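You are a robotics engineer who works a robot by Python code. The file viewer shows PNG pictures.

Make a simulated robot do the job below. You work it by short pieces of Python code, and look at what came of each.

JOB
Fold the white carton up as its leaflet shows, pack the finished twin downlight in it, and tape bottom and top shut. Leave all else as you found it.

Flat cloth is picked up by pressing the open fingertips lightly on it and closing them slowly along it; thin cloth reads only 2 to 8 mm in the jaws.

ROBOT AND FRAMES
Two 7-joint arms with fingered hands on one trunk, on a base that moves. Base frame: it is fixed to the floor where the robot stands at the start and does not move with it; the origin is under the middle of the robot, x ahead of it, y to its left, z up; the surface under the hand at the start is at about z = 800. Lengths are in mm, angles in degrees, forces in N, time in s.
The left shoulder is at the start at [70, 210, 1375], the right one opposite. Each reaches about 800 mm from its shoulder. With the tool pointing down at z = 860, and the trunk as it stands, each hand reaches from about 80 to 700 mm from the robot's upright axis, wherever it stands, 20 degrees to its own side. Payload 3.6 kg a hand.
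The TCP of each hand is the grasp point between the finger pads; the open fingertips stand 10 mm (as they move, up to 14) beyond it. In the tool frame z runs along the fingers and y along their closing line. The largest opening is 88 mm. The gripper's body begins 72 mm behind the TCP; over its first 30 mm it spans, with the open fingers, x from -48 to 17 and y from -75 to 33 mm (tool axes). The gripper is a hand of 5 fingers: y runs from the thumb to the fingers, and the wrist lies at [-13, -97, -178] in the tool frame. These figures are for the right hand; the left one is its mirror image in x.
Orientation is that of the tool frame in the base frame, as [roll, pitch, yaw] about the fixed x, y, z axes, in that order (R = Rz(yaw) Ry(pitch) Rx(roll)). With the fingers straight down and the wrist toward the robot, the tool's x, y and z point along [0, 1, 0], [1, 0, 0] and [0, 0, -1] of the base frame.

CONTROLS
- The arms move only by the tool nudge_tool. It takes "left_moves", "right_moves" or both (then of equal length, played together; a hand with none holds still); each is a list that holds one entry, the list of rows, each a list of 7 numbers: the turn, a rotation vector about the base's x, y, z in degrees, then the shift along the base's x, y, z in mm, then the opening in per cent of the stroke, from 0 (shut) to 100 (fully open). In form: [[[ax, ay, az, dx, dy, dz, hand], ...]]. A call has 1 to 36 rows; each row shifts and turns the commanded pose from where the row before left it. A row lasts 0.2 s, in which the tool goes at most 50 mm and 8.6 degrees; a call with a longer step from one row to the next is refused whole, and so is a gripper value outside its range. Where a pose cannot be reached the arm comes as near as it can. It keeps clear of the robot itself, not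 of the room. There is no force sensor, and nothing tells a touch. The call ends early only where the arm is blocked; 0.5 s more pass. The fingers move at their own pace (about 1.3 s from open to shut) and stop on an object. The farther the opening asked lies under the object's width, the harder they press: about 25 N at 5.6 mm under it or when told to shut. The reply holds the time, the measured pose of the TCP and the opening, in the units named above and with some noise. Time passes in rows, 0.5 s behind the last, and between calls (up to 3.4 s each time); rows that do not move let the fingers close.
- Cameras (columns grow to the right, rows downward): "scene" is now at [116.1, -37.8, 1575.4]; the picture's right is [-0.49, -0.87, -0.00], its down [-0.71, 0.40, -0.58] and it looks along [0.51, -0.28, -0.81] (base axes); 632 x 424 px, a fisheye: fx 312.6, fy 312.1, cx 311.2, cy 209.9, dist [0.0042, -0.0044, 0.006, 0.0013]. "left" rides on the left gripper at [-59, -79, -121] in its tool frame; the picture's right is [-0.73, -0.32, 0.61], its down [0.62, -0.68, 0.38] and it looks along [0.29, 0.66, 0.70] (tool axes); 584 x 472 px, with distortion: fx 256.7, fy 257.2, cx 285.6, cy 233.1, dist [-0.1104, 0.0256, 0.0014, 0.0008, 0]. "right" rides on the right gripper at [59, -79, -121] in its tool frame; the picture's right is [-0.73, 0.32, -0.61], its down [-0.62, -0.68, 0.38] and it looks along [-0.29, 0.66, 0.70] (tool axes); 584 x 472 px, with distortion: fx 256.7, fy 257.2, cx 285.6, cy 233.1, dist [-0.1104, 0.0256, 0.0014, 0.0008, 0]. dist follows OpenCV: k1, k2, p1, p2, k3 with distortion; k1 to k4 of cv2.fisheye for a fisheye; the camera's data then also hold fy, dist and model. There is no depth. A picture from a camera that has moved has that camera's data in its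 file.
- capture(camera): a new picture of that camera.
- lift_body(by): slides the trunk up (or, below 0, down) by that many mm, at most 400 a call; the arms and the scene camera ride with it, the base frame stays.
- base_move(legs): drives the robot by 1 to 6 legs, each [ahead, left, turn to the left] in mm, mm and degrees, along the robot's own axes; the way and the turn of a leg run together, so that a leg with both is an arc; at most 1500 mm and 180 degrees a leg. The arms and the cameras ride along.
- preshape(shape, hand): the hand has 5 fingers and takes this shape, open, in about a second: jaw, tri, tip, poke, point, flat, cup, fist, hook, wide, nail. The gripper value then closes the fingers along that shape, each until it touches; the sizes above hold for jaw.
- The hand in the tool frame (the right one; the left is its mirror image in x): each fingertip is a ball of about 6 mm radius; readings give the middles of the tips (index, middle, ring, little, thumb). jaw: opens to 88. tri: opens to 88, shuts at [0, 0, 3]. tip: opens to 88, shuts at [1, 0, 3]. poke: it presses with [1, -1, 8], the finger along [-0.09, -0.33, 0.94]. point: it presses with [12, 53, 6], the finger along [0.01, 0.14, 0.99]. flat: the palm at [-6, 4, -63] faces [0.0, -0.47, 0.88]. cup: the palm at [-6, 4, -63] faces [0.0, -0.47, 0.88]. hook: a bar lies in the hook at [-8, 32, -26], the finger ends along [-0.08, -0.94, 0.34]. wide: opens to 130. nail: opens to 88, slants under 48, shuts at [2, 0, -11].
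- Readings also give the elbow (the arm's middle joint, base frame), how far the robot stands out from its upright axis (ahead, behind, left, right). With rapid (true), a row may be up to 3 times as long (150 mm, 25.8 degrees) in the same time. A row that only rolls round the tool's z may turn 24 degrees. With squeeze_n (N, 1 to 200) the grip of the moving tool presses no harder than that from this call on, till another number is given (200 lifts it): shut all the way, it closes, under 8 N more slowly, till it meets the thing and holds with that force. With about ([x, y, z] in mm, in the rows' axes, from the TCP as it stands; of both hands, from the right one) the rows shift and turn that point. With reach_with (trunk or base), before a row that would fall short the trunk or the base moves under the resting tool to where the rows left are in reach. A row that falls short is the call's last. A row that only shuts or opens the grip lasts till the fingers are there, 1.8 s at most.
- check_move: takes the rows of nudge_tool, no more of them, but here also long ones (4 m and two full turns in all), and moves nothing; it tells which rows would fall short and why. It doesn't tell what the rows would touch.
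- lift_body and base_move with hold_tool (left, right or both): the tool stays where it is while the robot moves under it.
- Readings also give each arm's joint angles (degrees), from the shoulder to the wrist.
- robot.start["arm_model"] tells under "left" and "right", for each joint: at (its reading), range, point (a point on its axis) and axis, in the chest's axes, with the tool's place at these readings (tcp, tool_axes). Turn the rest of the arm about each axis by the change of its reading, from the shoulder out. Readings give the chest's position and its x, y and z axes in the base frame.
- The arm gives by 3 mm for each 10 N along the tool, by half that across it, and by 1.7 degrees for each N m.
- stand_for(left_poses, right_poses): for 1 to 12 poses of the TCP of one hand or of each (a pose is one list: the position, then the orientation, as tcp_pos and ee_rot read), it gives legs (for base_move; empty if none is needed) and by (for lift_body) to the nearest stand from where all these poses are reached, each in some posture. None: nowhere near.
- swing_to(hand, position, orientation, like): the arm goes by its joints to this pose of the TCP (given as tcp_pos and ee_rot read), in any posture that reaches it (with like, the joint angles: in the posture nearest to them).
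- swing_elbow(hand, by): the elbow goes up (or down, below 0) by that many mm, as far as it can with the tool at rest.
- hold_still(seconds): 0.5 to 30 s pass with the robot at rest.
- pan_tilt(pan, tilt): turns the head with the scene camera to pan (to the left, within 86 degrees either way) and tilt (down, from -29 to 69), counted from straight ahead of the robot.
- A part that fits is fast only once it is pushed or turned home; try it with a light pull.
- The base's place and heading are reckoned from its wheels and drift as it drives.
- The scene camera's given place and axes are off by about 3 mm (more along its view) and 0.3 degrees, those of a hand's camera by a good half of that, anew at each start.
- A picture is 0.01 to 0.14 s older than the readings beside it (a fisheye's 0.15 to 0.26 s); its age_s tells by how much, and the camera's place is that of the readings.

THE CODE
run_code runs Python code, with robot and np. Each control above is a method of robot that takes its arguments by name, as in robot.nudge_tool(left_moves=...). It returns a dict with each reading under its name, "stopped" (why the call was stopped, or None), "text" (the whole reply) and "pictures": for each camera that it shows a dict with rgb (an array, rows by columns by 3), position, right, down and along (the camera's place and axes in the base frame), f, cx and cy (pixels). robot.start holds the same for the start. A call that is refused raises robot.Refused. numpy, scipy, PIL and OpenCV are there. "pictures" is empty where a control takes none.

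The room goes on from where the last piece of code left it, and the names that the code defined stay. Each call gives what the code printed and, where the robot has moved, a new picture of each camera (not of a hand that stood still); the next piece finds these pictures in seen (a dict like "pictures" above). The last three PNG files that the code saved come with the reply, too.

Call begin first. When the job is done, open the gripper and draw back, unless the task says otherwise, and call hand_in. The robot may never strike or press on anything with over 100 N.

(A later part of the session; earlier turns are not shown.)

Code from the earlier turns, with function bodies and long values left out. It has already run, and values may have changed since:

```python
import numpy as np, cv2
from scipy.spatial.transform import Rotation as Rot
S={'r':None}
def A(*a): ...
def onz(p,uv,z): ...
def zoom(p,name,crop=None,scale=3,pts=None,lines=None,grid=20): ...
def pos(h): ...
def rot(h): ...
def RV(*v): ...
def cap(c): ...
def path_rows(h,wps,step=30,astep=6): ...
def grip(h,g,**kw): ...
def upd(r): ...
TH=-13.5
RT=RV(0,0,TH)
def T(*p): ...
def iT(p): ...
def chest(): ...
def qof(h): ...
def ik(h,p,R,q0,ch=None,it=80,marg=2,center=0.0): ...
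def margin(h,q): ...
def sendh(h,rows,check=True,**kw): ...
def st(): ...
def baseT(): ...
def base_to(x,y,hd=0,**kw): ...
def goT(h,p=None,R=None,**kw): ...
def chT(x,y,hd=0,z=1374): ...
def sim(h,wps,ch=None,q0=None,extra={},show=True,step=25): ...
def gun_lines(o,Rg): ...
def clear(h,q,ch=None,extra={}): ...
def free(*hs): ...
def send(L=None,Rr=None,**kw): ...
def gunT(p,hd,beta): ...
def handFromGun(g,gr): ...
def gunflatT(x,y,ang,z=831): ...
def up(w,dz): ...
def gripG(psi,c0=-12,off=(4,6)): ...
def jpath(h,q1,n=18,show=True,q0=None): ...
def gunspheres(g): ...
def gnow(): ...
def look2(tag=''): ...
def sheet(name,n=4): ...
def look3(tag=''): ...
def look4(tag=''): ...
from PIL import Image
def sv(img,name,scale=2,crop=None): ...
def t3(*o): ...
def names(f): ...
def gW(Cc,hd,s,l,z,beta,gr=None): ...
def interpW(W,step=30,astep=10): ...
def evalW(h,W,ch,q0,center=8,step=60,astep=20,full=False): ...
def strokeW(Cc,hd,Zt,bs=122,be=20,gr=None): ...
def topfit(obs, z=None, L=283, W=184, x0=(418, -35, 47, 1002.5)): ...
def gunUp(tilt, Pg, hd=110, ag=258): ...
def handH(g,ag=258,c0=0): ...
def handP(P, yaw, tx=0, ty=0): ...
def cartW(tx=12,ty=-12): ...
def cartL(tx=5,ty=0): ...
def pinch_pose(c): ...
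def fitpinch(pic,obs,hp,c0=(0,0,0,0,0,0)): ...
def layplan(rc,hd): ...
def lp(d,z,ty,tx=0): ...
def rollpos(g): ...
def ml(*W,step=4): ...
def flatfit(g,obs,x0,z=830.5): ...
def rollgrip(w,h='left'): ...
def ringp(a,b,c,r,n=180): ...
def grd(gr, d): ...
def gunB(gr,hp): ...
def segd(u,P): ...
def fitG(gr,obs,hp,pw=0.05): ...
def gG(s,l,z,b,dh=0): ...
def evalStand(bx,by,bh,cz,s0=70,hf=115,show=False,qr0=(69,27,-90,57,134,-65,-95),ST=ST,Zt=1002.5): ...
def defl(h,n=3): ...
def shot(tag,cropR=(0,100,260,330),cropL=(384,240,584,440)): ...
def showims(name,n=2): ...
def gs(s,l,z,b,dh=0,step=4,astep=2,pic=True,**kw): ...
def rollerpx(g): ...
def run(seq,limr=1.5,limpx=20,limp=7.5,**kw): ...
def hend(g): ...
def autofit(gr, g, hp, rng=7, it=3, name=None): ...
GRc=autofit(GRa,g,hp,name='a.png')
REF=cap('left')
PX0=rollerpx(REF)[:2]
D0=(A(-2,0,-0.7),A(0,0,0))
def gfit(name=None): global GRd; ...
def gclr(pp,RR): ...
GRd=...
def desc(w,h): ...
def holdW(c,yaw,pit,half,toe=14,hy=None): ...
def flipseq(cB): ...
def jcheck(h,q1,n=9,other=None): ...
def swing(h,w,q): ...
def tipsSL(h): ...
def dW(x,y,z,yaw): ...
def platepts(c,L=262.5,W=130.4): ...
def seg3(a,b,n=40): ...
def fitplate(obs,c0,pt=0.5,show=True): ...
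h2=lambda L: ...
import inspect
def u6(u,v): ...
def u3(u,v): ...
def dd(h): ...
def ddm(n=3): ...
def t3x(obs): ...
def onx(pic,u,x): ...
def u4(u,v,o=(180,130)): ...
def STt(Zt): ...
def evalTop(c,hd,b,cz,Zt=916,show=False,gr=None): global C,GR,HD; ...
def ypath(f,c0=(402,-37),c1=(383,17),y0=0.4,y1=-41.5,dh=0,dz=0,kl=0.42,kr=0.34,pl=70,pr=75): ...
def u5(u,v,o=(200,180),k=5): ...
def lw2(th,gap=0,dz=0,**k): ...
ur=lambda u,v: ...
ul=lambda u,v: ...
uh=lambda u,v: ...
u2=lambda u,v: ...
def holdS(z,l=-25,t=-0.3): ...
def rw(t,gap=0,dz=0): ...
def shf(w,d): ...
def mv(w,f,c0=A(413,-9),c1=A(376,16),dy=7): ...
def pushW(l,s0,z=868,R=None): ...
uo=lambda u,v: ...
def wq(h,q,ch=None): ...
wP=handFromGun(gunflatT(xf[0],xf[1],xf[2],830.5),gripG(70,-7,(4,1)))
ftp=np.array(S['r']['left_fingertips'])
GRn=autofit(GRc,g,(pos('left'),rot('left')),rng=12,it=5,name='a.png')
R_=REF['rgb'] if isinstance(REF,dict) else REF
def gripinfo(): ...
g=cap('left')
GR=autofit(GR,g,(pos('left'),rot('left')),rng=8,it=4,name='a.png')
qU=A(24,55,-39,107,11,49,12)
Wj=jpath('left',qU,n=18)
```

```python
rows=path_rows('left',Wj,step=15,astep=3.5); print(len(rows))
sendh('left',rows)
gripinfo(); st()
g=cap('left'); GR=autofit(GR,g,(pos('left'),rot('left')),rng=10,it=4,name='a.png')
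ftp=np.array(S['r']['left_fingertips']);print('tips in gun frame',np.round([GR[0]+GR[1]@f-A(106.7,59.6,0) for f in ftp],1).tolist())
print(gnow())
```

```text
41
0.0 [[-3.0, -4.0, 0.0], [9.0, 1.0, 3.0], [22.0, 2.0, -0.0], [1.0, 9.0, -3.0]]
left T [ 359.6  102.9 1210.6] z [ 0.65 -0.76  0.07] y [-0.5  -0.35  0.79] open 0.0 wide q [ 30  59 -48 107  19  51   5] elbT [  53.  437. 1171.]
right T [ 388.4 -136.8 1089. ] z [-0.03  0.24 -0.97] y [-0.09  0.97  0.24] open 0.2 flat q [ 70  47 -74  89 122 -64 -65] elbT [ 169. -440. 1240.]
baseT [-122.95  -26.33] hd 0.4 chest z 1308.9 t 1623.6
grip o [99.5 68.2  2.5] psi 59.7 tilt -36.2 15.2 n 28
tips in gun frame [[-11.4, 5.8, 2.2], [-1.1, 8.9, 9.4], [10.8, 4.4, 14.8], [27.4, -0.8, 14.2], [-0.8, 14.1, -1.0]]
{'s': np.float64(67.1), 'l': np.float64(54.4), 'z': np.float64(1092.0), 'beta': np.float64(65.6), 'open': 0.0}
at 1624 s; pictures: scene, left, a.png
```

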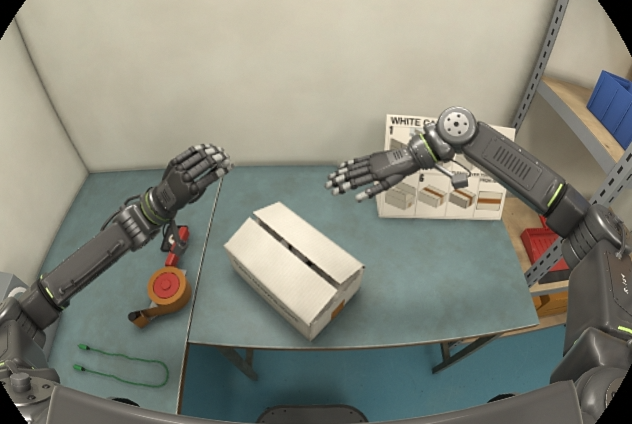

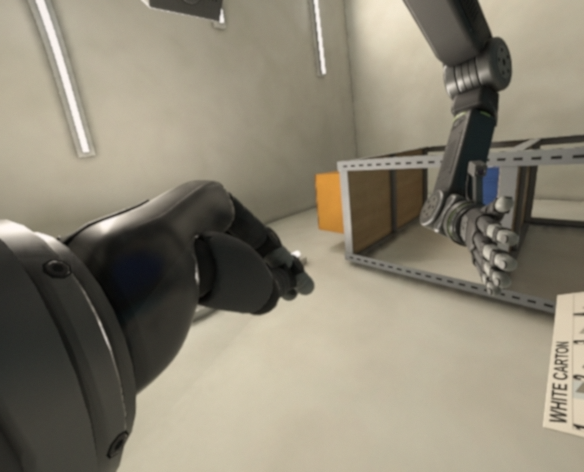

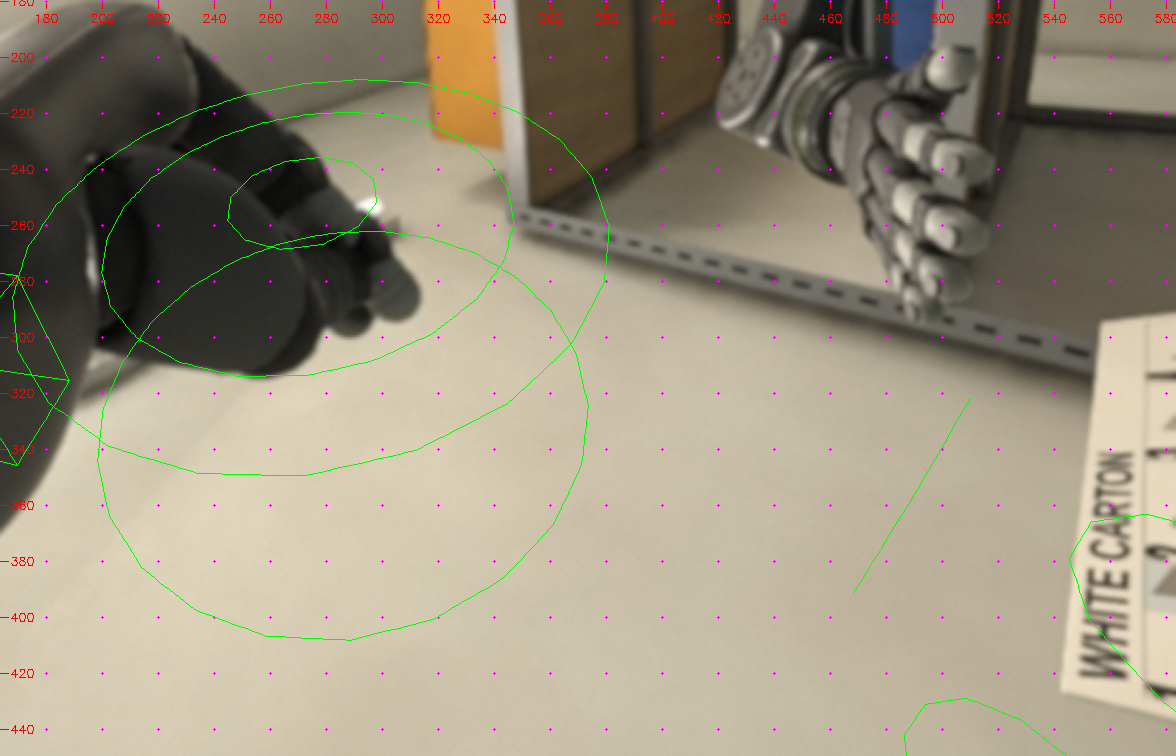

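```python
GR=GRc
gr_=cap('right'); sv(gr_,'b.png',4,crop=(130,40,400,300))
upd(robot.pan_tilt(pan=30,tilt=50)); g=cap('scene'); sv(g,'a.png',4,crop=(150,130,400,380))
```

```text
at 1625 s; pictures: scene, b.png, a.png
```

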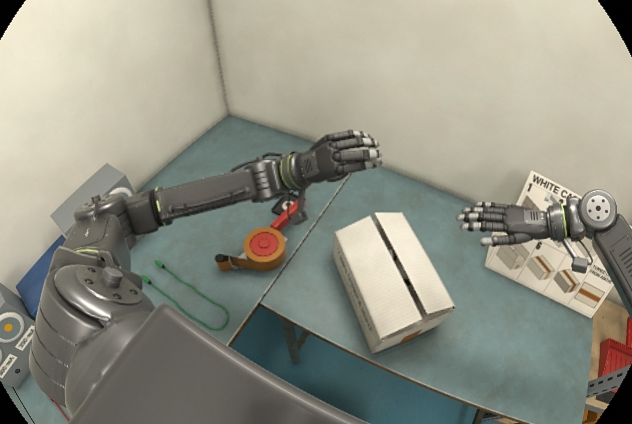

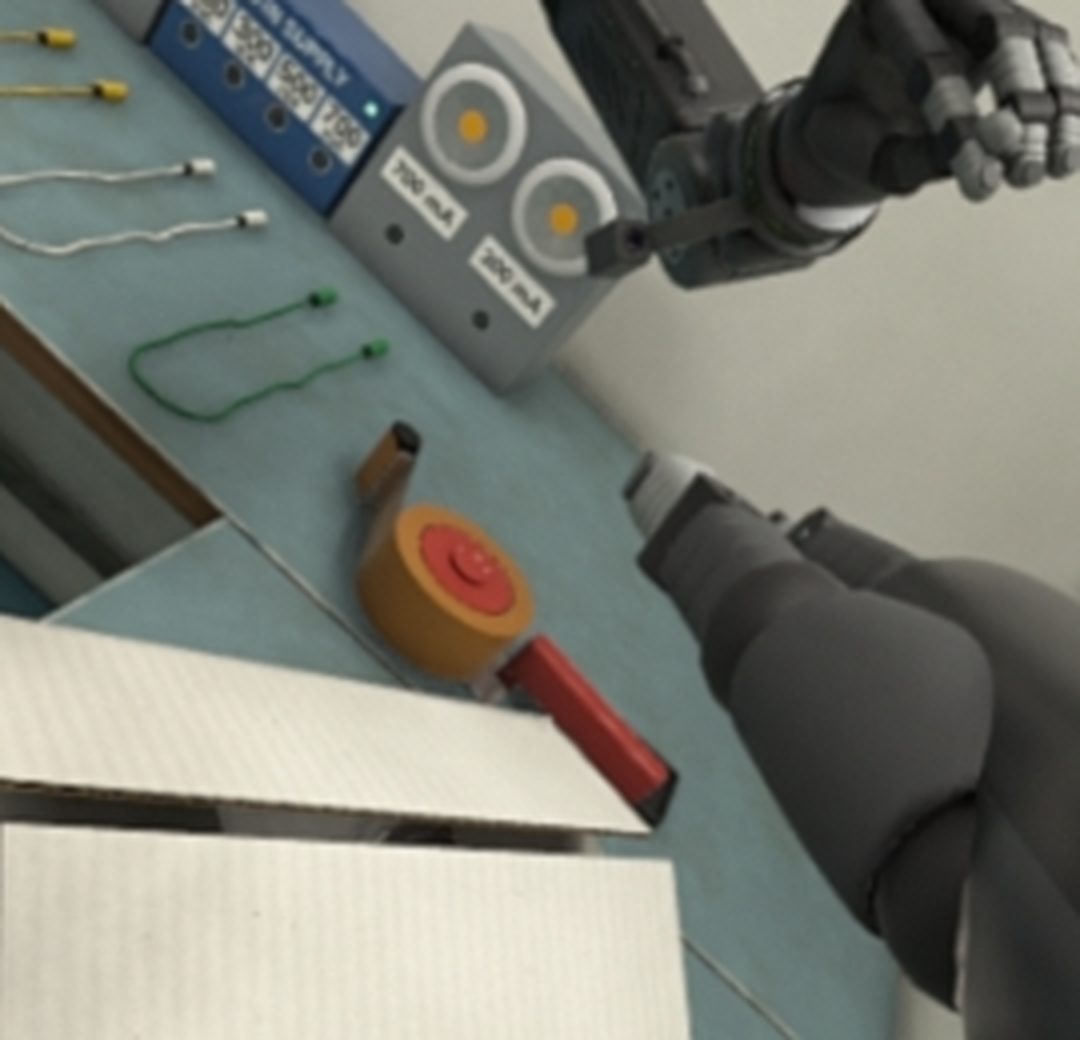

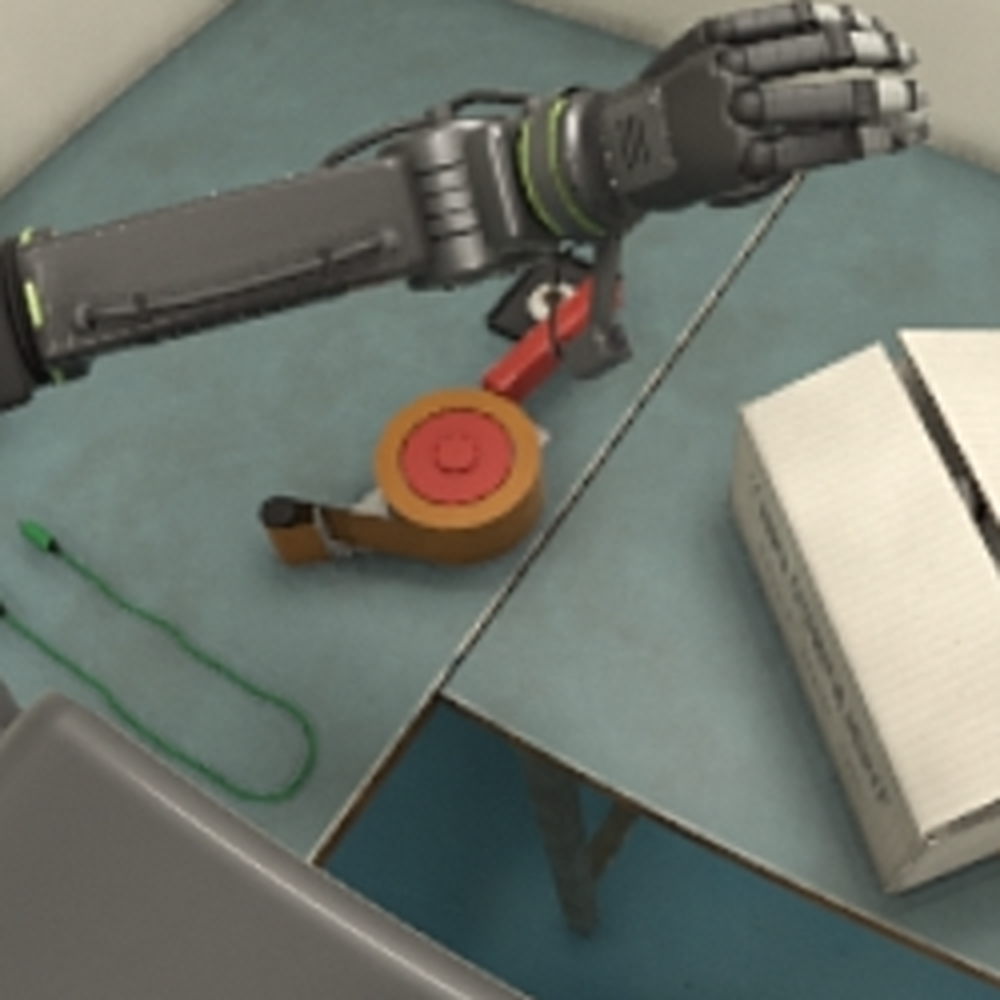

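```python
import linecache
ks=sorted([k for k in linecache.cache if k.startswith('code')],key=lambda s:int(s[4:]) if s[4:].isdigit() else 0)
print(len(ks),ks[:3],ks[-3:])
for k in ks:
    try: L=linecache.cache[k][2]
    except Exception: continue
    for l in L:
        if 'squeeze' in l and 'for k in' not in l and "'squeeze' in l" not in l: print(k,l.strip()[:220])
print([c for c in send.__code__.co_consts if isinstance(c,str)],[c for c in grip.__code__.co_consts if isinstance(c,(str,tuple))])
print([k for k in S['r'] if 'left' in k])
```

```text
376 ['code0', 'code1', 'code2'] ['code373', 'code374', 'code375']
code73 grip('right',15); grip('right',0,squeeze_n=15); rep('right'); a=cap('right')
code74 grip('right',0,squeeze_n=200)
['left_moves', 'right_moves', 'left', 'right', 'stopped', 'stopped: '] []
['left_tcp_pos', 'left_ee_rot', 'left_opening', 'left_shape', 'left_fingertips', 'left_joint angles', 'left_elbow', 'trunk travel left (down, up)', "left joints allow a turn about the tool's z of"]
at 1625 s; pictures: none, as the robot has not moved
```

```python
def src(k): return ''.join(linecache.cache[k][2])
idx=[k for k in ks if ('rollgrip(' in src(k) or "jpath('left'" in src(k) or 'gripG(' in src(k)) and int(k[4:])<372]
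print(idx)
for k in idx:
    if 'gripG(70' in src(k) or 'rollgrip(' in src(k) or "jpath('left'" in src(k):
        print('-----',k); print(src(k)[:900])
```

```text
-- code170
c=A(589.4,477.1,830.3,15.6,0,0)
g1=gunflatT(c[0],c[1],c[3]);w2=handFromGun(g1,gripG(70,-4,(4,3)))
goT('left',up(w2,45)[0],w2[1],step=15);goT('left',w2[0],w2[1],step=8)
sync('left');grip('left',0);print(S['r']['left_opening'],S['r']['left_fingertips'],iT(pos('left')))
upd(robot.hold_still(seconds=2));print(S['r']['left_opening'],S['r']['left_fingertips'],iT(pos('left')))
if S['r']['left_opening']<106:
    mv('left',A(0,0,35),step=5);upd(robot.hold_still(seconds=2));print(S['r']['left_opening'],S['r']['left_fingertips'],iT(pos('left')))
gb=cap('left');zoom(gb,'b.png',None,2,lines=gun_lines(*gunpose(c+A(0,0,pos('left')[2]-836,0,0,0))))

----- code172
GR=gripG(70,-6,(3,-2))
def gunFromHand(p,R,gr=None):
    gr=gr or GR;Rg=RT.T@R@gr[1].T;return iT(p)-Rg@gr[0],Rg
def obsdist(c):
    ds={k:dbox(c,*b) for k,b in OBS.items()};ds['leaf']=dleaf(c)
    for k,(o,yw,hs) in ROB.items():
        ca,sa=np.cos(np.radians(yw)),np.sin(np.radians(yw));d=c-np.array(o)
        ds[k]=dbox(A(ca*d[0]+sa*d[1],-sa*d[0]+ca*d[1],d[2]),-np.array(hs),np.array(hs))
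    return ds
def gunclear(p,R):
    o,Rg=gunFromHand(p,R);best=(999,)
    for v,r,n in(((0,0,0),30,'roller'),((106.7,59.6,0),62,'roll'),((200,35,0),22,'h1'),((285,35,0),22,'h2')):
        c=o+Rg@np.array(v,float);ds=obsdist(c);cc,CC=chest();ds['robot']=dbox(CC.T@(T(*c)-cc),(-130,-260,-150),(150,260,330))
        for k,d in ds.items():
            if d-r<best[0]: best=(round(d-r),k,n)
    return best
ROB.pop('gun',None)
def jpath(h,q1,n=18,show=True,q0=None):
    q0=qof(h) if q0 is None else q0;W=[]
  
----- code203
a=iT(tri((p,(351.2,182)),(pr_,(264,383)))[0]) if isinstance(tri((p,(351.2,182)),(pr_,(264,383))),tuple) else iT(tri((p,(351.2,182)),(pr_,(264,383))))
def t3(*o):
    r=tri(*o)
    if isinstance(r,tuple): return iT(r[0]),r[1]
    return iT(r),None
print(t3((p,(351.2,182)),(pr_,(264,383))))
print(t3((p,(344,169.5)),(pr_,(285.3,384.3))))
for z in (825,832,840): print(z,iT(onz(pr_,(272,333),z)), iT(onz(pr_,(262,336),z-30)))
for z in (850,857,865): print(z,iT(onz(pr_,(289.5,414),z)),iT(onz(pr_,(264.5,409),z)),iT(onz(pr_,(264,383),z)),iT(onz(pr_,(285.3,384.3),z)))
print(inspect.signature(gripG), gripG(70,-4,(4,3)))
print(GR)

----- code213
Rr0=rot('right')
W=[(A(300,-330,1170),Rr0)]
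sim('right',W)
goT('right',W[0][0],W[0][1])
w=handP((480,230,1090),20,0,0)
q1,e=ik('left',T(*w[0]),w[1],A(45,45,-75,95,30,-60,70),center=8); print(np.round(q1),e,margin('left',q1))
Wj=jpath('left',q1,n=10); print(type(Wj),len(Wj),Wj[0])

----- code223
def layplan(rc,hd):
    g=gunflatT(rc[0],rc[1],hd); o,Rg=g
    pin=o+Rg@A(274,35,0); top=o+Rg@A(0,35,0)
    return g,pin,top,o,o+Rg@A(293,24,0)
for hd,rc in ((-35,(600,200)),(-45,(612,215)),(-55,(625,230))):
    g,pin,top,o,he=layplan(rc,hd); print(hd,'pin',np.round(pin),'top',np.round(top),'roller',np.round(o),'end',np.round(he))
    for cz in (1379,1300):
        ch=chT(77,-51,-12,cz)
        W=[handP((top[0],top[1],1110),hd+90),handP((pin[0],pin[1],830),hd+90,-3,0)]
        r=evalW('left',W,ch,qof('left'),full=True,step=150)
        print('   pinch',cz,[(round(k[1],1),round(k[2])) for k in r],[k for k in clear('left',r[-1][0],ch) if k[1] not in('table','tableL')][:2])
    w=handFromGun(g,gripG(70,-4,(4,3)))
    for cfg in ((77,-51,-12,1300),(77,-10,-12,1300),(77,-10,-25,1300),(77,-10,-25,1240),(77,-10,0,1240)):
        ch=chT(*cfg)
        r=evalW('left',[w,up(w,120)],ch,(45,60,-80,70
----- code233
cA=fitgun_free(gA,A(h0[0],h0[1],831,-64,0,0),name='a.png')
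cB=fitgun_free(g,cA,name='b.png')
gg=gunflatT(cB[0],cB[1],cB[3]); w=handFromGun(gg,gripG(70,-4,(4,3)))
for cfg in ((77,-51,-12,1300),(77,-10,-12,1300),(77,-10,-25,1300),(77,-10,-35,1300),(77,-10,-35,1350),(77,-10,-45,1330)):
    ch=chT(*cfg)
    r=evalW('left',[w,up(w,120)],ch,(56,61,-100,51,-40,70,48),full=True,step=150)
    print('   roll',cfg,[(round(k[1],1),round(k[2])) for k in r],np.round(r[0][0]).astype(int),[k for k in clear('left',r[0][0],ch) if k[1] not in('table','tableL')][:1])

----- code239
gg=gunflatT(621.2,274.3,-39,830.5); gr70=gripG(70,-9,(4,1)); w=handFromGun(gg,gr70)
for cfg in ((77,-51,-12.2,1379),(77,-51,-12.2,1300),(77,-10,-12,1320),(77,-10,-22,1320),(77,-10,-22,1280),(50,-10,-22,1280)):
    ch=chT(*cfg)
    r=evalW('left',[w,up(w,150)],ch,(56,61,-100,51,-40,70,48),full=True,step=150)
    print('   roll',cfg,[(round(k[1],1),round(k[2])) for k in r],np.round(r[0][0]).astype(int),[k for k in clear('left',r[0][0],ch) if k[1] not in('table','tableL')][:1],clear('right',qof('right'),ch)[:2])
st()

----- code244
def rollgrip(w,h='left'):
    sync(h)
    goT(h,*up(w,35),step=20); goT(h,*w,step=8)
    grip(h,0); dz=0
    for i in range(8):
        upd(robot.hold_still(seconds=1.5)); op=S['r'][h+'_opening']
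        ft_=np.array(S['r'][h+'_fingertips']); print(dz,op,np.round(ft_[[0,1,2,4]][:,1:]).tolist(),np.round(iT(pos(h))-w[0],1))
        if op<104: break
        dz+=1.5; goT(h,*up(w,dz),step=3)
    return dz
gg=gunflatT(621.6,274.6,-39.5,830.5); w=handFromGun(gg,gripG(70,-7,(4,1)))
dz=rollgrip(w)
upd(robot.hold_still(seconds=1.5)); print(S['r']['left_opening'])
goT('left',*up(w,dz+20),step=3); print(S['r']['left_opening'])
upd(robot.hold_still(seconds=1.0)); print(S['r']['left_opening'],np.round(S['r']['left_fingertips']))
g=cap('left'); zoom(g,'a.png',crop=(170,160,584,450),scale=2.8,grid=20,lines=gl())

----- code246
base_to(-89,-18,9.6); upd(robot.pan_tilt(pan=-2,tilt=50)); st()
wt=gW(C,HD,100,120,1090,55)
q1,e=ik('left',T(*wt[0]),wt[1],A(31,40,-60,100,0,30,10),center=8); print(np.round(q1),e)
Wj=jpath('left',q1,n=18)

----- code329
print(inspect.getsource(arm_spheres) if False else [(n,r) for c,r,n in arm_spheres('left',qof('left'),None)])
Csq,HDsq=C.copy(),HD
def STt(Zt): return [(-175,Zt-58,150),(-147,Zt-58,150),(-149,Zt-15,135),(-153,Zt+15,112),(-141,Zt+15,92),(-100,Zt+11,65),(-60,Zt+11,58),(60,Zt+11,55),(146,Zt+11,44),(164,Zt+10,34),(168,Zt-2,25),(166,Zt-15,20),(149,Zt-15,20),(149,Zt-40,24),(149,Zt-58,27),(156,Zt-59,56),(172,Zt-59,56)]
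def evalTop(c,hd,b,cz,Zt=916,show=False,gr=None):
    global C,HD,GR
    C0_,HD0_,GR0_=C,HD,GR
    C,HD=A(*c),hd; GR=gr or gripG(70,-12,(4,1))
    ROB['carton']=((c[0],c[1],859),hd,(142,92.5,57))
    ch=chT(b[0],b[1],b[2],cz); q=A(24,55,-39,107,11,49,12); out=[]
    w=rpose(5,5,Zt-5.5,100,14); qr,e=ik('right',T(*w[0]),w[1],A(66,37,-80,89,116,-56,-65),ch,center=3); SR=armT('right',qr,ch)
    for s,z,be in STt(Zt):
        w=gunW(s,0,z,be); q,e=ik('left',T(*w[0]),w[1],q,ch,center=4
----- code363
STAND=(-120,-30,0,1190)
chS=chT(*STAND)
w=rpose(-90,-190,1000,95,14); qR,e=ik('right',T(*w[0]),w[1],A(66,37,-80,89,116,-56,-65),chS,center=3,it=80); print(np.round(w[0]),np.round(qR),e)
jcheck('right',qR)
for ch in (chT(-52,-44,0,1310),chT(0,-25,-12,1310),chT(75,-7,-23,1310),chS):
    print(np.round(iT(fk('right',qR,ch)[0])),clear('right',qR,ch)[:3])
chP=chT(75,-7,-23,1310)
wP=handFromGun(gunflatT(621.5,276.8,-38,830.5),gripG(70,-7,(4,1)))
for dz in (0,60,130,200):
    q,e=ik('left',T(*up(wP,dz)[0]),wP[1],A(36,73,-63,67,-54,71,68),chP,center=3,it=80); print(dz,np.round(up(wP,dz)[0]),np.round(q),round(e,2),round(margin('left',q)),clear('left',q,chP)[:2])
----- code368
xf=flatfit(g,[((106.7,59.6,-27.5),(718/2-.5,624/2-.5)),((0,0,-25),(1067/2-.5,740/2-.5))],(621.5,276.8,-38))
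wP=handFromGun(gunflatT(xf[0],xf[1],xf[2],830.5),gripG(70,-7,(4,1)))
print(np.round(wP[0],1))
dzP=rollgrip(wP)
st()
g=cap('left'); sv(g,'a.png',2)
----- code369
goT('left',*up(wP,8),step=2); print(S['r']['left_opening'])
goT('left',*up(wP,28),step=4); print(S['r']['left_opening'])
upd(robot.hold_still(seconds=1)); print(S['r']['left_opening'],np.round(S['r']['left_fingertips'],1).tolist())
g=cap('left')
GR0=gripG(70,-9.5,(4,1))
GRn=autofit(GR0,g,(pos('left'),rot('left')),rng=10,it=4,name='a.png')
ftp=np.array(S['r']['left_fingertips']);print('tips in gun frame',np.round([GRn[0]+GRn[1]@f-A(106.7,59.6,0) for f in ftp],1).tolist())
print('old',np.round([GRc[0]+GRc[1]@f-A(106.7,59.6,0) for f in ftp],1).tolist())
at 1625 s; pictures: none, as the robot has not moved
```

```python
uq=lambda u,v:u5(u,v,(150,130),4)
xf=flatfit(g,[((106.7,59.6,-27.5),uq(455,453)),((0,0,-25),uq(285,510))],(310,335,-3))
free(); grip('left',100)
wP=handFromGun(gunflatT(xf[0]-4,xf[1]-1.5,xf[2],830.5),gripG(70,-7,(4,4)))
for dz in (0,60,130):
    q,e=ik('left',T(*up(wP,dz)[0]),wP[1],A(36,73,-63,67,-44,71,58),chest(),center=3,it=80); print(dz,np.round(up(wP,dz)[0]),np.round(q),round(e,2),round(margin('left',q)),clear('left',q)[:2])
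qH=q
jcheck('left',qH)
```

```text
flat [323.1 339.3  -8.2 830.3] [ 1.3 -0.5 -1.3  0.4 -0.1]
0 [314. 341. 838.] [ 40.  61. -72.  69. -57.  53.  82.] 0.0 28 [(62, 'tableL', 'hand'), (75, 'table', 'hand')]
60 [314. 341. 898.] [ 44.  69. -71.  80. -60.  55.  90.] 0.0 26 [(122, 'tableL', 'hand'), (130, 'table', 'hand')]
130 [314. 341. 968.] [ 49.  75. -69.  89. -61.  59.  98.] 0.0 22 [(167, 'carton', 'hand'), (192, 'tableL', 'hand')]
   [357, 104, 1209] (189, 'carton', 'cam') 197
   [350, 105, 1178] (188, 'carton', 'cam') 190
   [344, 114, 1142] (193, 'carton', 'cam') 189
   [339, 132, 1106] (201, 'carton', 'hand') 195
   [335, 159, 1070] (184, 'carton', 'hand') 212
   [331, 194, 1037] (164, 'carton', 'hand') 238
   [327, 237, 1008] (150, 'carton', 'hand') 273
   [321, 287, 984] (149, 'carton', 'hand') 316
   [314, 341, 967] (167, 'carton', 'hand') 364
at 1626 s; pictures: scene, left
```

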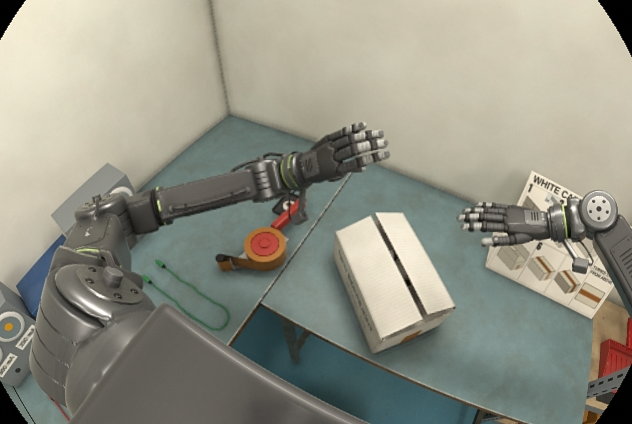

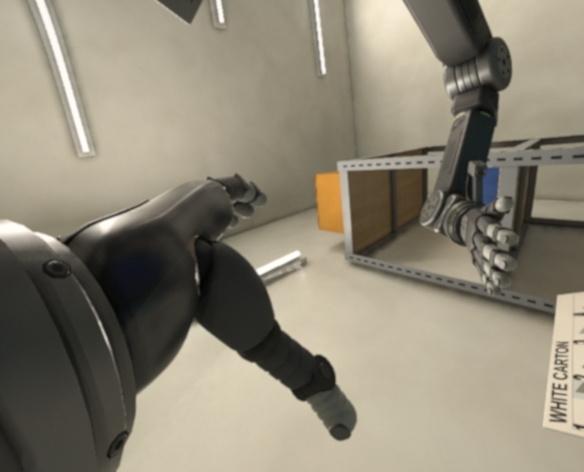

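```python
swing('left',up(wP,130),qH); free()
goT('left',*up(wP,110))
st()
g=cap('left'); gh=cap('scene')
o,Rg=gunflatT(xf[0]-4,xf[1]-1.5,xf[2],830.5)
zoom(g,'a.png',None,2,lines=gun_lines(T(*o),RT@Rg),grid=0)
sv(gh,'b.png',8,crop=(240,170,340,260))
```

```text
left T [314.  340.2 947.2] z [ 0.  0. -1.] y [ 0.2  -0.98 -0.  ] open 129.7 wide q [ 48  74 -70  88 -61  58  96] elbT [  37.  470. 1240.]
right T [ 388.5 -136.3 1089. ] z [-0.03  0.24 -0.97] y [-0.09  0.97  0.24] open 0.2 flat q [ 70  47 -74  89 122 -64 -65] elbT [ 169. -440. 1240.]
baseT [-122.95  -26.33] hd 0.4 chest z 1308.0 t 1628.9
at 1629 s; pictures: scene, left, a.png, b.png
```

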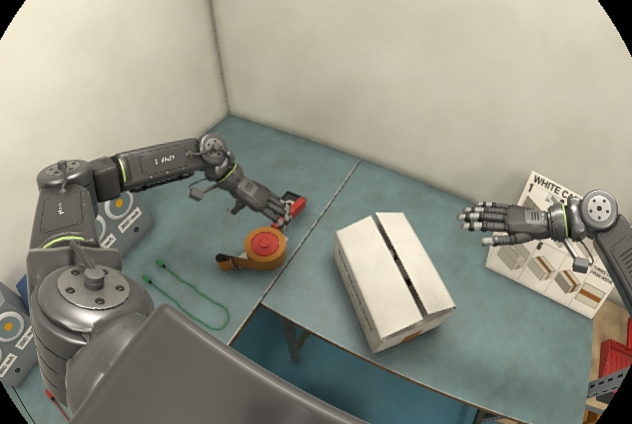

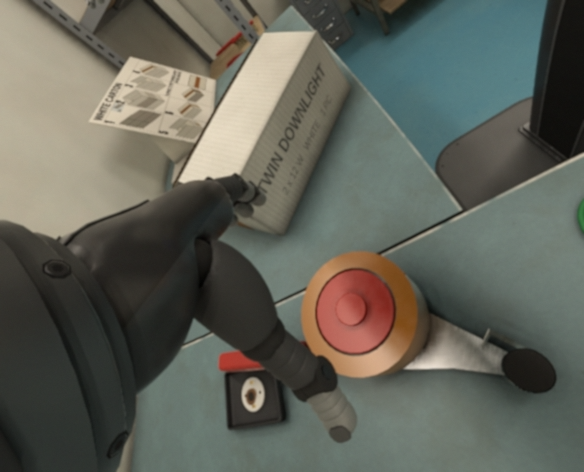

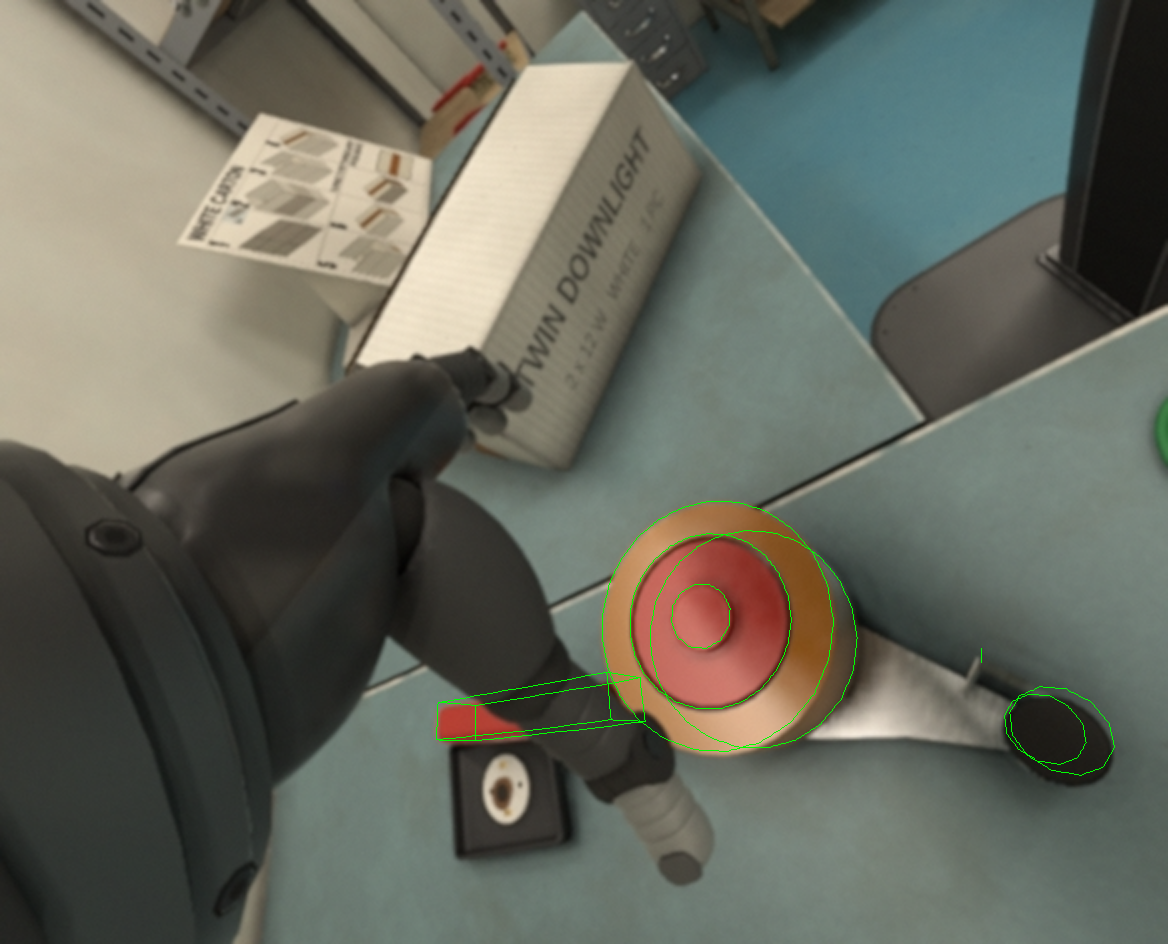

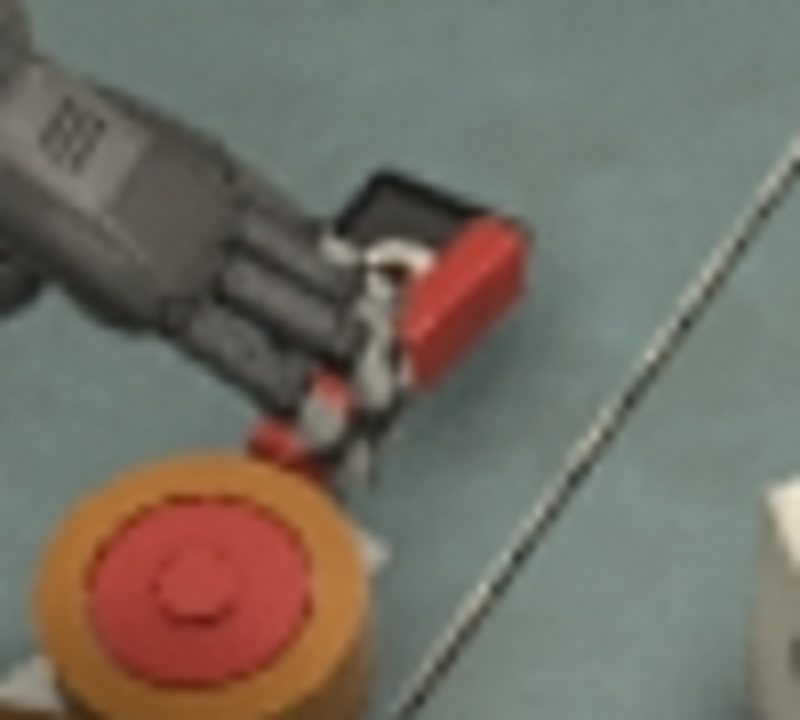

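```python
for u in ((457,857),(572,840)): print('tray corner',np.round(iT(onz(g,(u[0]/2-.5,u[1]/2-.5),812))))
print('led',np.round(iT(onz(g,(506/2-.5,789/2-.5),808))))
xf=flatfit(g,[((106.7,59.6,-27.5),(701/2-.5,618/2-.5)),((0,0,-25),(1058/2-.5,741/2-.5))],(319,338,-8))
wP=handFromGun(gunflatT(xf[0],xf[1],xf[2],830.5),gripG(70,-7,(4,4)))
print(np.round(wP[0],1))
dzP=rollgrip(wP); gripinfo()
upd(robot.hold_still(seconds=1.5)); gripinfo()
goT('left',*up(wP,dzP+6),step=2); gripinfo()
goT('left',*up(wP,dzP+14),step=3); gripinfo()
upd(robot.hold_still(seconds=2)); gripinfo()
g=cap('left'); GRn=autofit(GRc,g,(pos('left'),rot('left')),rng=12,it=5,name='a.png')
def tipsG(gr):
    ftp=np.array(S['r']['left_fingertips']);P=np.array([gr[0]+gr[1]@f-A(106.7,59.6,0) for f in ftp])[[0,1,2,4]]
    print('  tips r',np.round(np.hypot(P[:,0],P[:,1]),1),'c',np.round(P[:,2],1),'ang',np.round(np.degrees(np.arctan2(P[:,1],P[:,0]))),'centre in tool',np.round(gr[1].T@(A(106.7,59.6,0)-gr[0]),1))
tipsG(GRn)
```

```text
tray corner [536. 410. 812.]
tray corner [444. 411. 812.]
led [492. 378. 808.]
flat [319.4 338.6  -9.4 830.1] [-0.3 -0.1  0.1  0.  -0.3]
[314.7 341.8 837.5]
0 99.8 [[57.0, -2.0], [56.0, 1.0], [55.0, -2.0], [-57.0, -2.0]] [ 0.3 -1.8  2.5]
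99.8 [[-6.0, 57.0, -2.0], [9.0, 56.0, 1.0], [23.0, 55.0, -2.0], [-1.0, -57.0, -2.0]]
99.6 [[-5.0, 55.0, -2.0], [9.0, 55.0, 1.0], [24.0, 53.0, -1.0], [-0.0, -59.0, -3.0]]
98.9 [[-5.0, 56.0, -1.0], [9.0, 54.0, 2.0], [23.0, 53.0, -1.0], [1.0, -60.0, -3.0]]
99.0 [[-5.0, 56.0, -1.0], [9.0, 54.0, 2.0], [23.0, 52.0, -0.0], [-1.0, -60.0, -4.0]]
99.0 [[-5.0, 56.0, -1.0], [9.0, 54.0, 2.0], [23.0, 52.0, -0.0], [-1.0, -60.0, -3.0]]
grip o [102.6  64.2 -11.1] psi 70.4 tilt 0.4 1.8 n 57
  tips r [59.4 57.  57.4 57.3] c [-13.9 -11.4 -13.1 -12.1] ang [  80.   67.   53. -116.] centre in tool [ 5.4 -3.3 11. ]
at 1640 s; pictures: scene, left, a.png
```

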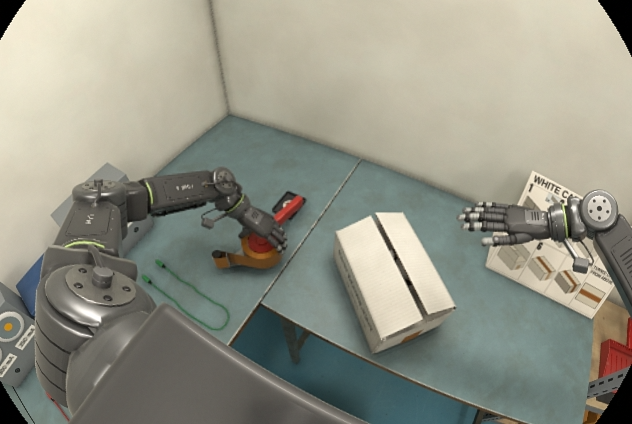

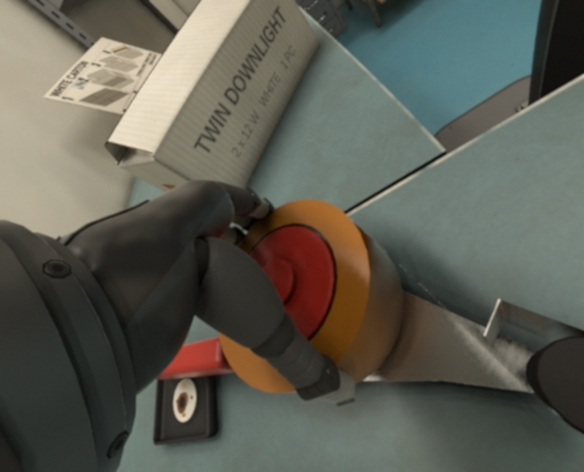

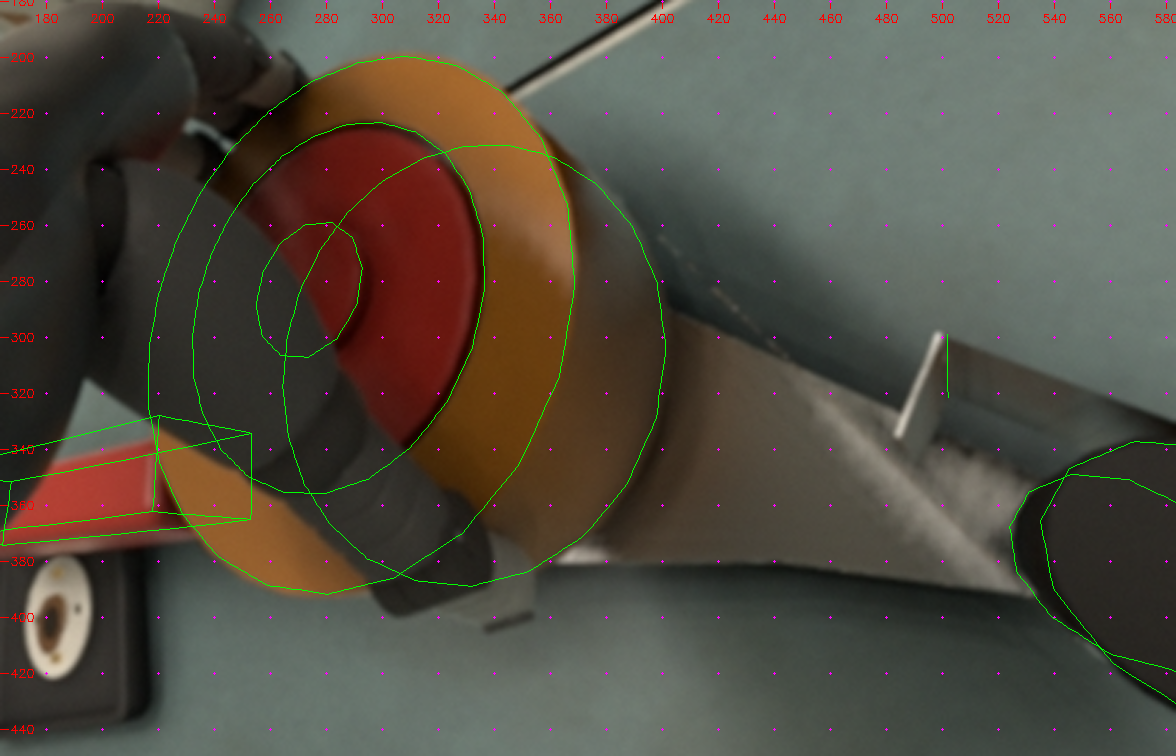

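```python
GR=GRn
from scipy.spatial.transform import Slerp
def turnplan(cz,P1,hd1,b1,n=12,clr=28):
    R0=rot('left'); R1=handFromGun(gunT(A(0,0,0),hd1,b1),GR)[1]
    sl=Slerp([0,1],Rot.from_matrix([R0,R1])); p0=iT(pos('left')); ch=chT(*baseT(),cz); q=qof('left'); W=[];info=[]
    for i in range(1,n+1):
        f=i/n; R=sl(f).as_matrix(); p=np.r_[p0[:2]*(1-f)+A(*P1)*f,900.]
        o,Rg=gunB(GR,(T(*p),R)); low=min(c[2]-r for c,r in gunspheres((iT(o),RV(0,0,-TH)@Rg)))
        wr=p+iT(R@A(13,-97,-178)); cam=p+iT(R@A(-65,-90,-135))
        low=min(low,wr[2]-60,cam[2]-30); p[2]+=802+clr-low
        q,e=ik('left',T(*p),R,q,ch,center=4,it=40); W.append((p,R))
        info.append((np.round(p).astype(int).tolist(),np.round(q).astype(int).tolist(),round(e,1),round(margin('left',q)),clear('left',q,ch)[0],gclr(T(*p),R)[2]))
    return W,info
for cz in (1308,1230):
    W,info=turnplan(cz,(320,300),30,55); print(cz)
    for k in info[1::2]: print('  ',k)
```

```text
1308
   ([316, 334, 903], [37, 68, -66, 74, -41, 57, 68], np.float64(0.0), 24, (131, 'tableL', 'hand'), np.float64(111.0))
   ([317, 327, 927], [32, 68, -62, 70, -25, 64, 50], np.float64(0.0), 17, (154, 'tableL', 'hand'), np.float64(102.0))
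   ([317, 320, 949], [30, 65, -61, 64, -12, 75, 36], np.float64(0.0), 6, (141, 'tableL', 'cam'), np.float64(95.0))
   ([318, 314, 964], [24, 65, -57, 64, -2, 79, 25], np.float64(25.2), 2, (126, 'tableL', 'cam'), np.float64(91.0))
   ([319, 307, 971], [4, 63, -33, 66, -2, 79, 21], np.float64(80.2), 2, (111, 'tableL', 'cam'), np.float64(87.0))
   ([320, 300, 975], [-8, 64, -29, 67, 10, 79, 11], np.float64(156.6), 2, (92, 'tableL', 'cam'), np.float64(84.0))
1230
   ([316, 334, 903], [44, 76, -66, 85, -42, 59, 77], np.float64(0.0), 22, (131, 'tableL', 'hand'), np.float64(111.0))
   ([317, 327, 927], [38, 77, -63, 83, -24, 62, 58], np.float64(0.0), 19, (154, 'tableL', 'hand'), np.float64(102.0))
   ([317, 320, 949], [33, 76, -60, 78, -10, 70, 43], np.float64(0.0), 11, (141, 'tableL', 'cam'), np.float64(95.0))
   ([318, 314, 964], [28, 72, -56, 74, 0, 79, 32], np.float64(5.5), 2, (117, 'tableL', 'cam'), np.float64(91.0))
   ([319, 307, 971], [-6, 67, -16, 75, -2, 79, 30], np.float64(76.2), 2, (96, 'tableL', 'cam'), np.float64(87.0))
   ([320, 300, 975], [-19, 64, -9, 68, 8, 79, 21], np.float64(191.6), 2, (54, 'tableL', 'cam'), np.float64(84.0))
at 1640 s; pictures: none, as the robot has not moved
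```

```python
for cz,P1,hd1,b1 in ((1308,(330,330),75,55),(1230,(330,330),75,55),(1230,(320,310),65,70),(1230,(330,340),85,70)):
    W,info=turnplan(cz,P1,hd1,b1); print(cz,P1,hd1,b1)
    for k in info[1::2]: print('  ',k)
```

```text
1308 (330, 330) 75 55
   ([317, 339, 902], [33, 72, -64, 82, -43, 45, 71], np.float64(0.0), 36, (130, 'tableL', 'hand'), np.float64(116.0))
   ([320, 337, 927], [18, 76, -53, 86, -19, 40, 45], np.float64(0.0), 41, (155, 'tableL', 'hand'), np.float64(112.0))
   ([322, 335, 950], [3, 75, -41, 87, 5, 44, 19], np.float64(0.0), 37, (141, 'tableL', 'cam'), np.float64(110.0))
   ([325, 334, 965], [-5, 69, -34, 83, 17, 53, 3], np.float64(0.0), 28, (115, 'tableL', 'cam'), np.float64(111.0))
   ([327, 332, 972], [-7, 58, -28, 76, 18, 65, -4], np.float64(0.0), 16, (82, 'tableL', 'cam'), np.float64(111.0))
   ([330, 330, 975], [-4, 43, -17, 64, 10, 79, -4], np.float64(0.0), 2, (48, 'tableL', 'fore'), np.float64(111.0))
1230 (330, 330) 75 55
   ([317, 339, 902], [41, 80, -65, 93, -45, 47, 81], np.float64(0.0), 34, (130, 'tableL', 'hand'), np.float64(116.0))
   ([320, 337, 927], [30, 86, -61, 97, -17, 38, 52], np.float64(0.0), 43, (155, 'tableL', 'hand'), np.float64(112.0))
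   ([322, 335, 950], [22, 89, -60, 99, 16, 41, 18], np.float64(0.0), 40, (141, 'tableL', 'cam'), np.float64(110.0))
   ([325, 334, 965], [17, 87, -61, 97, 37, 52, -6], np.float64(0.0), 29, (115, 'tableL', 'cam'), np.float64(111.0))
   ([327, 332, 972], [11, 80, -57, 93, 45, 65, -18], np.float64(0.0), 16, (82, 'tableL', 'cam'), np.float64(111.0))
   ([330, 330, 975], [0, 67, -41, 85, 40, 75, -21], np.float64(0.0), 6, (48, 'tableL', 'fore'), np.float64(111.0))
1230 (320, 310) 65 70
   ([316, 336, 902], [42, 80, -66, 93, -46, 49, 80], np.float64(0.0), 32, (130, 'tableL', 'hand'), np.float64(114.0))
   ([317, 331, 926], [32, 85, -61, 96, -23, 42, 53], np.float64(0.0), 39, (153, 'tableL', 'hand'), np.float64(107.0))
   ([317, 325, 947], [24, 88, -59, 98, 4, 44, 23], np.float64(0.0), 37, (142, 'tableL', 'cam'), np.float64(102.0))
   ([318, 320, 962], [19, 86, -59, 96, 21, 53, -1], np.float64(0.0), 28, (115, 'tableL', 'cam'), np.float64(100.0))
   ([319, 315, 969], [13, 80, -56, 90, 28, 66, -15], np.float64(0.0), 15, (83, 'tableL', 'cam'), np.float64(98.0))
   ([320, 310, 971], [6, 69, -44, 82, 25, 77, -20], np.float64(0.0), 4, (50, 'tableL', 'cam'), np.float64(95.0))
1230 (330, 340) 85 70
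   ([317, 341, 902], [41, 81, -66, 95, -49, 45, 83], np.float64(0.0), 36, (130, 'tableL', 'hand'), np.float64(118.0))
   ([320, 341, 924], [31, 88, -62, 101, -22, 32, 53], np.float64(0.0), 43, (151, 'tableL', 'hand'), np.float64(116.0))
   ([322, 340, 945], [25, 91, -63, 104, 18, 32, 9], np.float64(0.0), 40, (141, 'tableL', 'cam'), np.float64(115.0))
   ([325, 340, 960], [22, 90, -67, 103, 43, 44, -21], np.float64(0.0), 37, (115, 'tableL', 'cam'), np.float64(117.0))
   ([327, 340, 968], [17, 85, -66, 99, 51, 59, -37], np.float64(0.0), 22, (83, 'tableL', 'cam'), np.float64(119.0))
   ([330, 340, 971], [8, 75, -56, 91, 50, 72, -44], np.float64(0.0), 9, (50, 'tableL', 'cam'), np.float64(121.0))
at 1640 s; pictures: none, as the robot has not moved
```

```python
Wt,info=turnplan(1308,(330,330),75,55)
def gstate(fit=True):
    global GRd
    ft=np.array(S['r']['left_fingertips']); op=S['r']['left_opening']
    print('open',op,'thumb',np.round(ft[4,1:],1),'q',np.round(qof('left')).astype(int),end=' ')
    if fit:
        GRd=autofit(GRd,cap('left'),(pos('left'),rot('left')),rng=7,it=3); tipsG(GRd)
    else: print()
    return op>96 and ft[4,1]>-62.8
GRd=GR
goT('left',*up(wP,35),step=5)
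for i,w in enumerate(Wt[:10]):
    sendh('left',path_rows('left',[(T(*w[0]),w[1])],step=6,astep=2.5))
    if not gstate(i%2==1): print('GUARD',i); break
```

```text
open 99.0 thumb [-60.1  -3.1] q [ 38  72 -67  83 -52  50  82] 
open 98.8 thumb [-60.1  -3.1] q [ 32  73 -64  83 -42  45  70] grip o [104.3  63.4 -11.2] psi 70.5 tilt 1.5 1.8 n 53
  tips r [57.6 57.  58.1 57.5] c [-13.6 -11.6 -14.1 -12.4] ang [  79.   65.   52. -113.] centre in tool [ 3.3 -3.1 11.2]
open 98.8 thumb [-60.1  -3. ] q [ 24  75 -58  86 -30  41  57] 
open 98.8 thumb [-60.1  -3. ] q [ 17  77 -53  87 -16  40  44] grip o [103.8  62.6 -11.5] psi 70.6 tilt 4.5 2.8 n 54
  tips r [56.7 56.5 57.  58.5] c [-14.6 -14.  -16.5 -11.4] ang [  80.   66.   52. -114.] centre in tool [ 2.8 -2.4 11.6]
open 98.8 thumb [-60.1  -3. ] q [  9  77 -47  88  -3  41  29] 
open 98.9 thumb [-60.1  -3. ] q [  2  76 -41  88   8  44  17] grip o [103.6  63.5 -11. ] psi 71.0 tilt 4.5 2.6 n 53
  tips r [57.  56.4 56.3 57.8] c [-14.8 -12.9 -14.6 -11.2] ang [  81.   66.   52. -114.] centre in tool [ 3.4 -3.2 11.2]
open 98.4 thumb [-60.6  -3.1] q [ -3  74 -37  86  14  49   8] 
open 98.4 thumb [-61.3  -3.7] q [ -6  70 -34  84  19  54   1] grip o [104.3  62.4 -12. ] psi 70.9 tilt 3.6 1.6 n 55
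  tips r [56.1 55.8 56.2 59.7] c [-15.  -11.9 -15.2 -13.9] ang [  80.   66.   51. -113.] centre in tool [ 2.4 -2.2 12.1]
open 98.0 thumb [-61.3  -3.7] q [ -7  66 -32  81  20  60  -3] 
open 98.1 thumb [-61.5  -4.1] q [ -6  60 -30  76  21  67  -6] grip o [103.7  63.7 -11.5] psi 70.9 tilt 4.0 1.8 n 48
  tips r [56.6 55.2 56.9 58.9] c [-13.8 -11.5 -15.  -13.6] ang [  81.   67.   53. -115.] centre in tool [ 3.4 -3.3 11.7]
at 1655 s; pictures: scene, left
```

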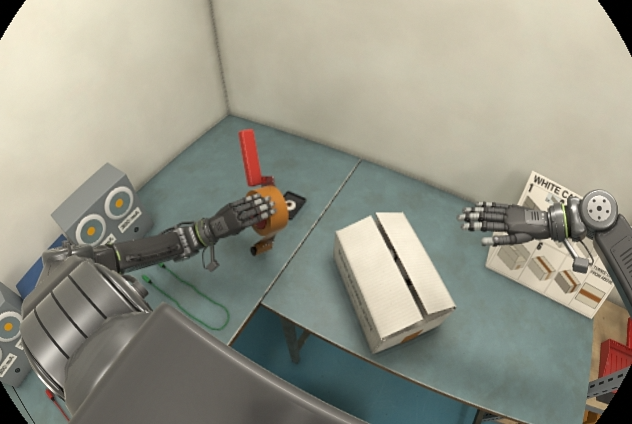

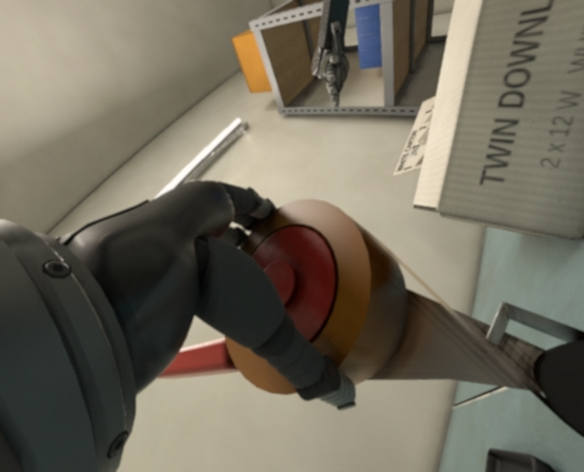

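```python
for i in range(3):
    upd(robot.hold_still(seconds=4))
    if not gstate(True): print('GUARD'); break
g=cap('left')
Image.fromarray(np.hstack([np.array(Image.fromarray(k['rgb']).crop((200,180,420,440)).resize((660,780),Image.LANCZOS)) for k in (REF,g)])).save('a.png')
```

```text
open 97.9 thumb [-61.1  -4.6] q [ -6  60 -30  76  21  67  -6] grip o [103.6  63.3 -11.7] psi 70.8 tilt 3.7 1.2 n 52
  tips r [56.2 54.8 56.5 59. ] c [-13.6 -11.1 -14.6 -14.9] ang [  81.   67.   53. -115.] centre in tool [ 3.4 -2.8 11.9]
open 97.7 thumb [-60.6  -3.7] q [ -6  60 -30  76  21  67  -6] grip o [103.3  63.4 -11.9] psi 70.6 tilt 4.2 1.4 n 54
  tips r [56.2 54.8 56.4 58.5] c [-13.9 -11.5 -15.2 -14. ] ang [  81.   67.   53. -115.] centre in tool [ 3.6 -2.8 12.1]
open 97.7 thumb [-60.6  -3.7] q [ -6  60 -30  76  21  67  -6] grip o [103.3  63.4 -11.9] psi 70.6 tilt 4.2 1.4 n 53
  tips r [56.2 54.7 56.3 58.5] c [-13.9 -11.5 -15.2 -14.1] ang [  81.   67.   53. -115.] centre in tool [ 3.6 -2.7 12.2]
at 1667 s; pictures: scene, a.png
```

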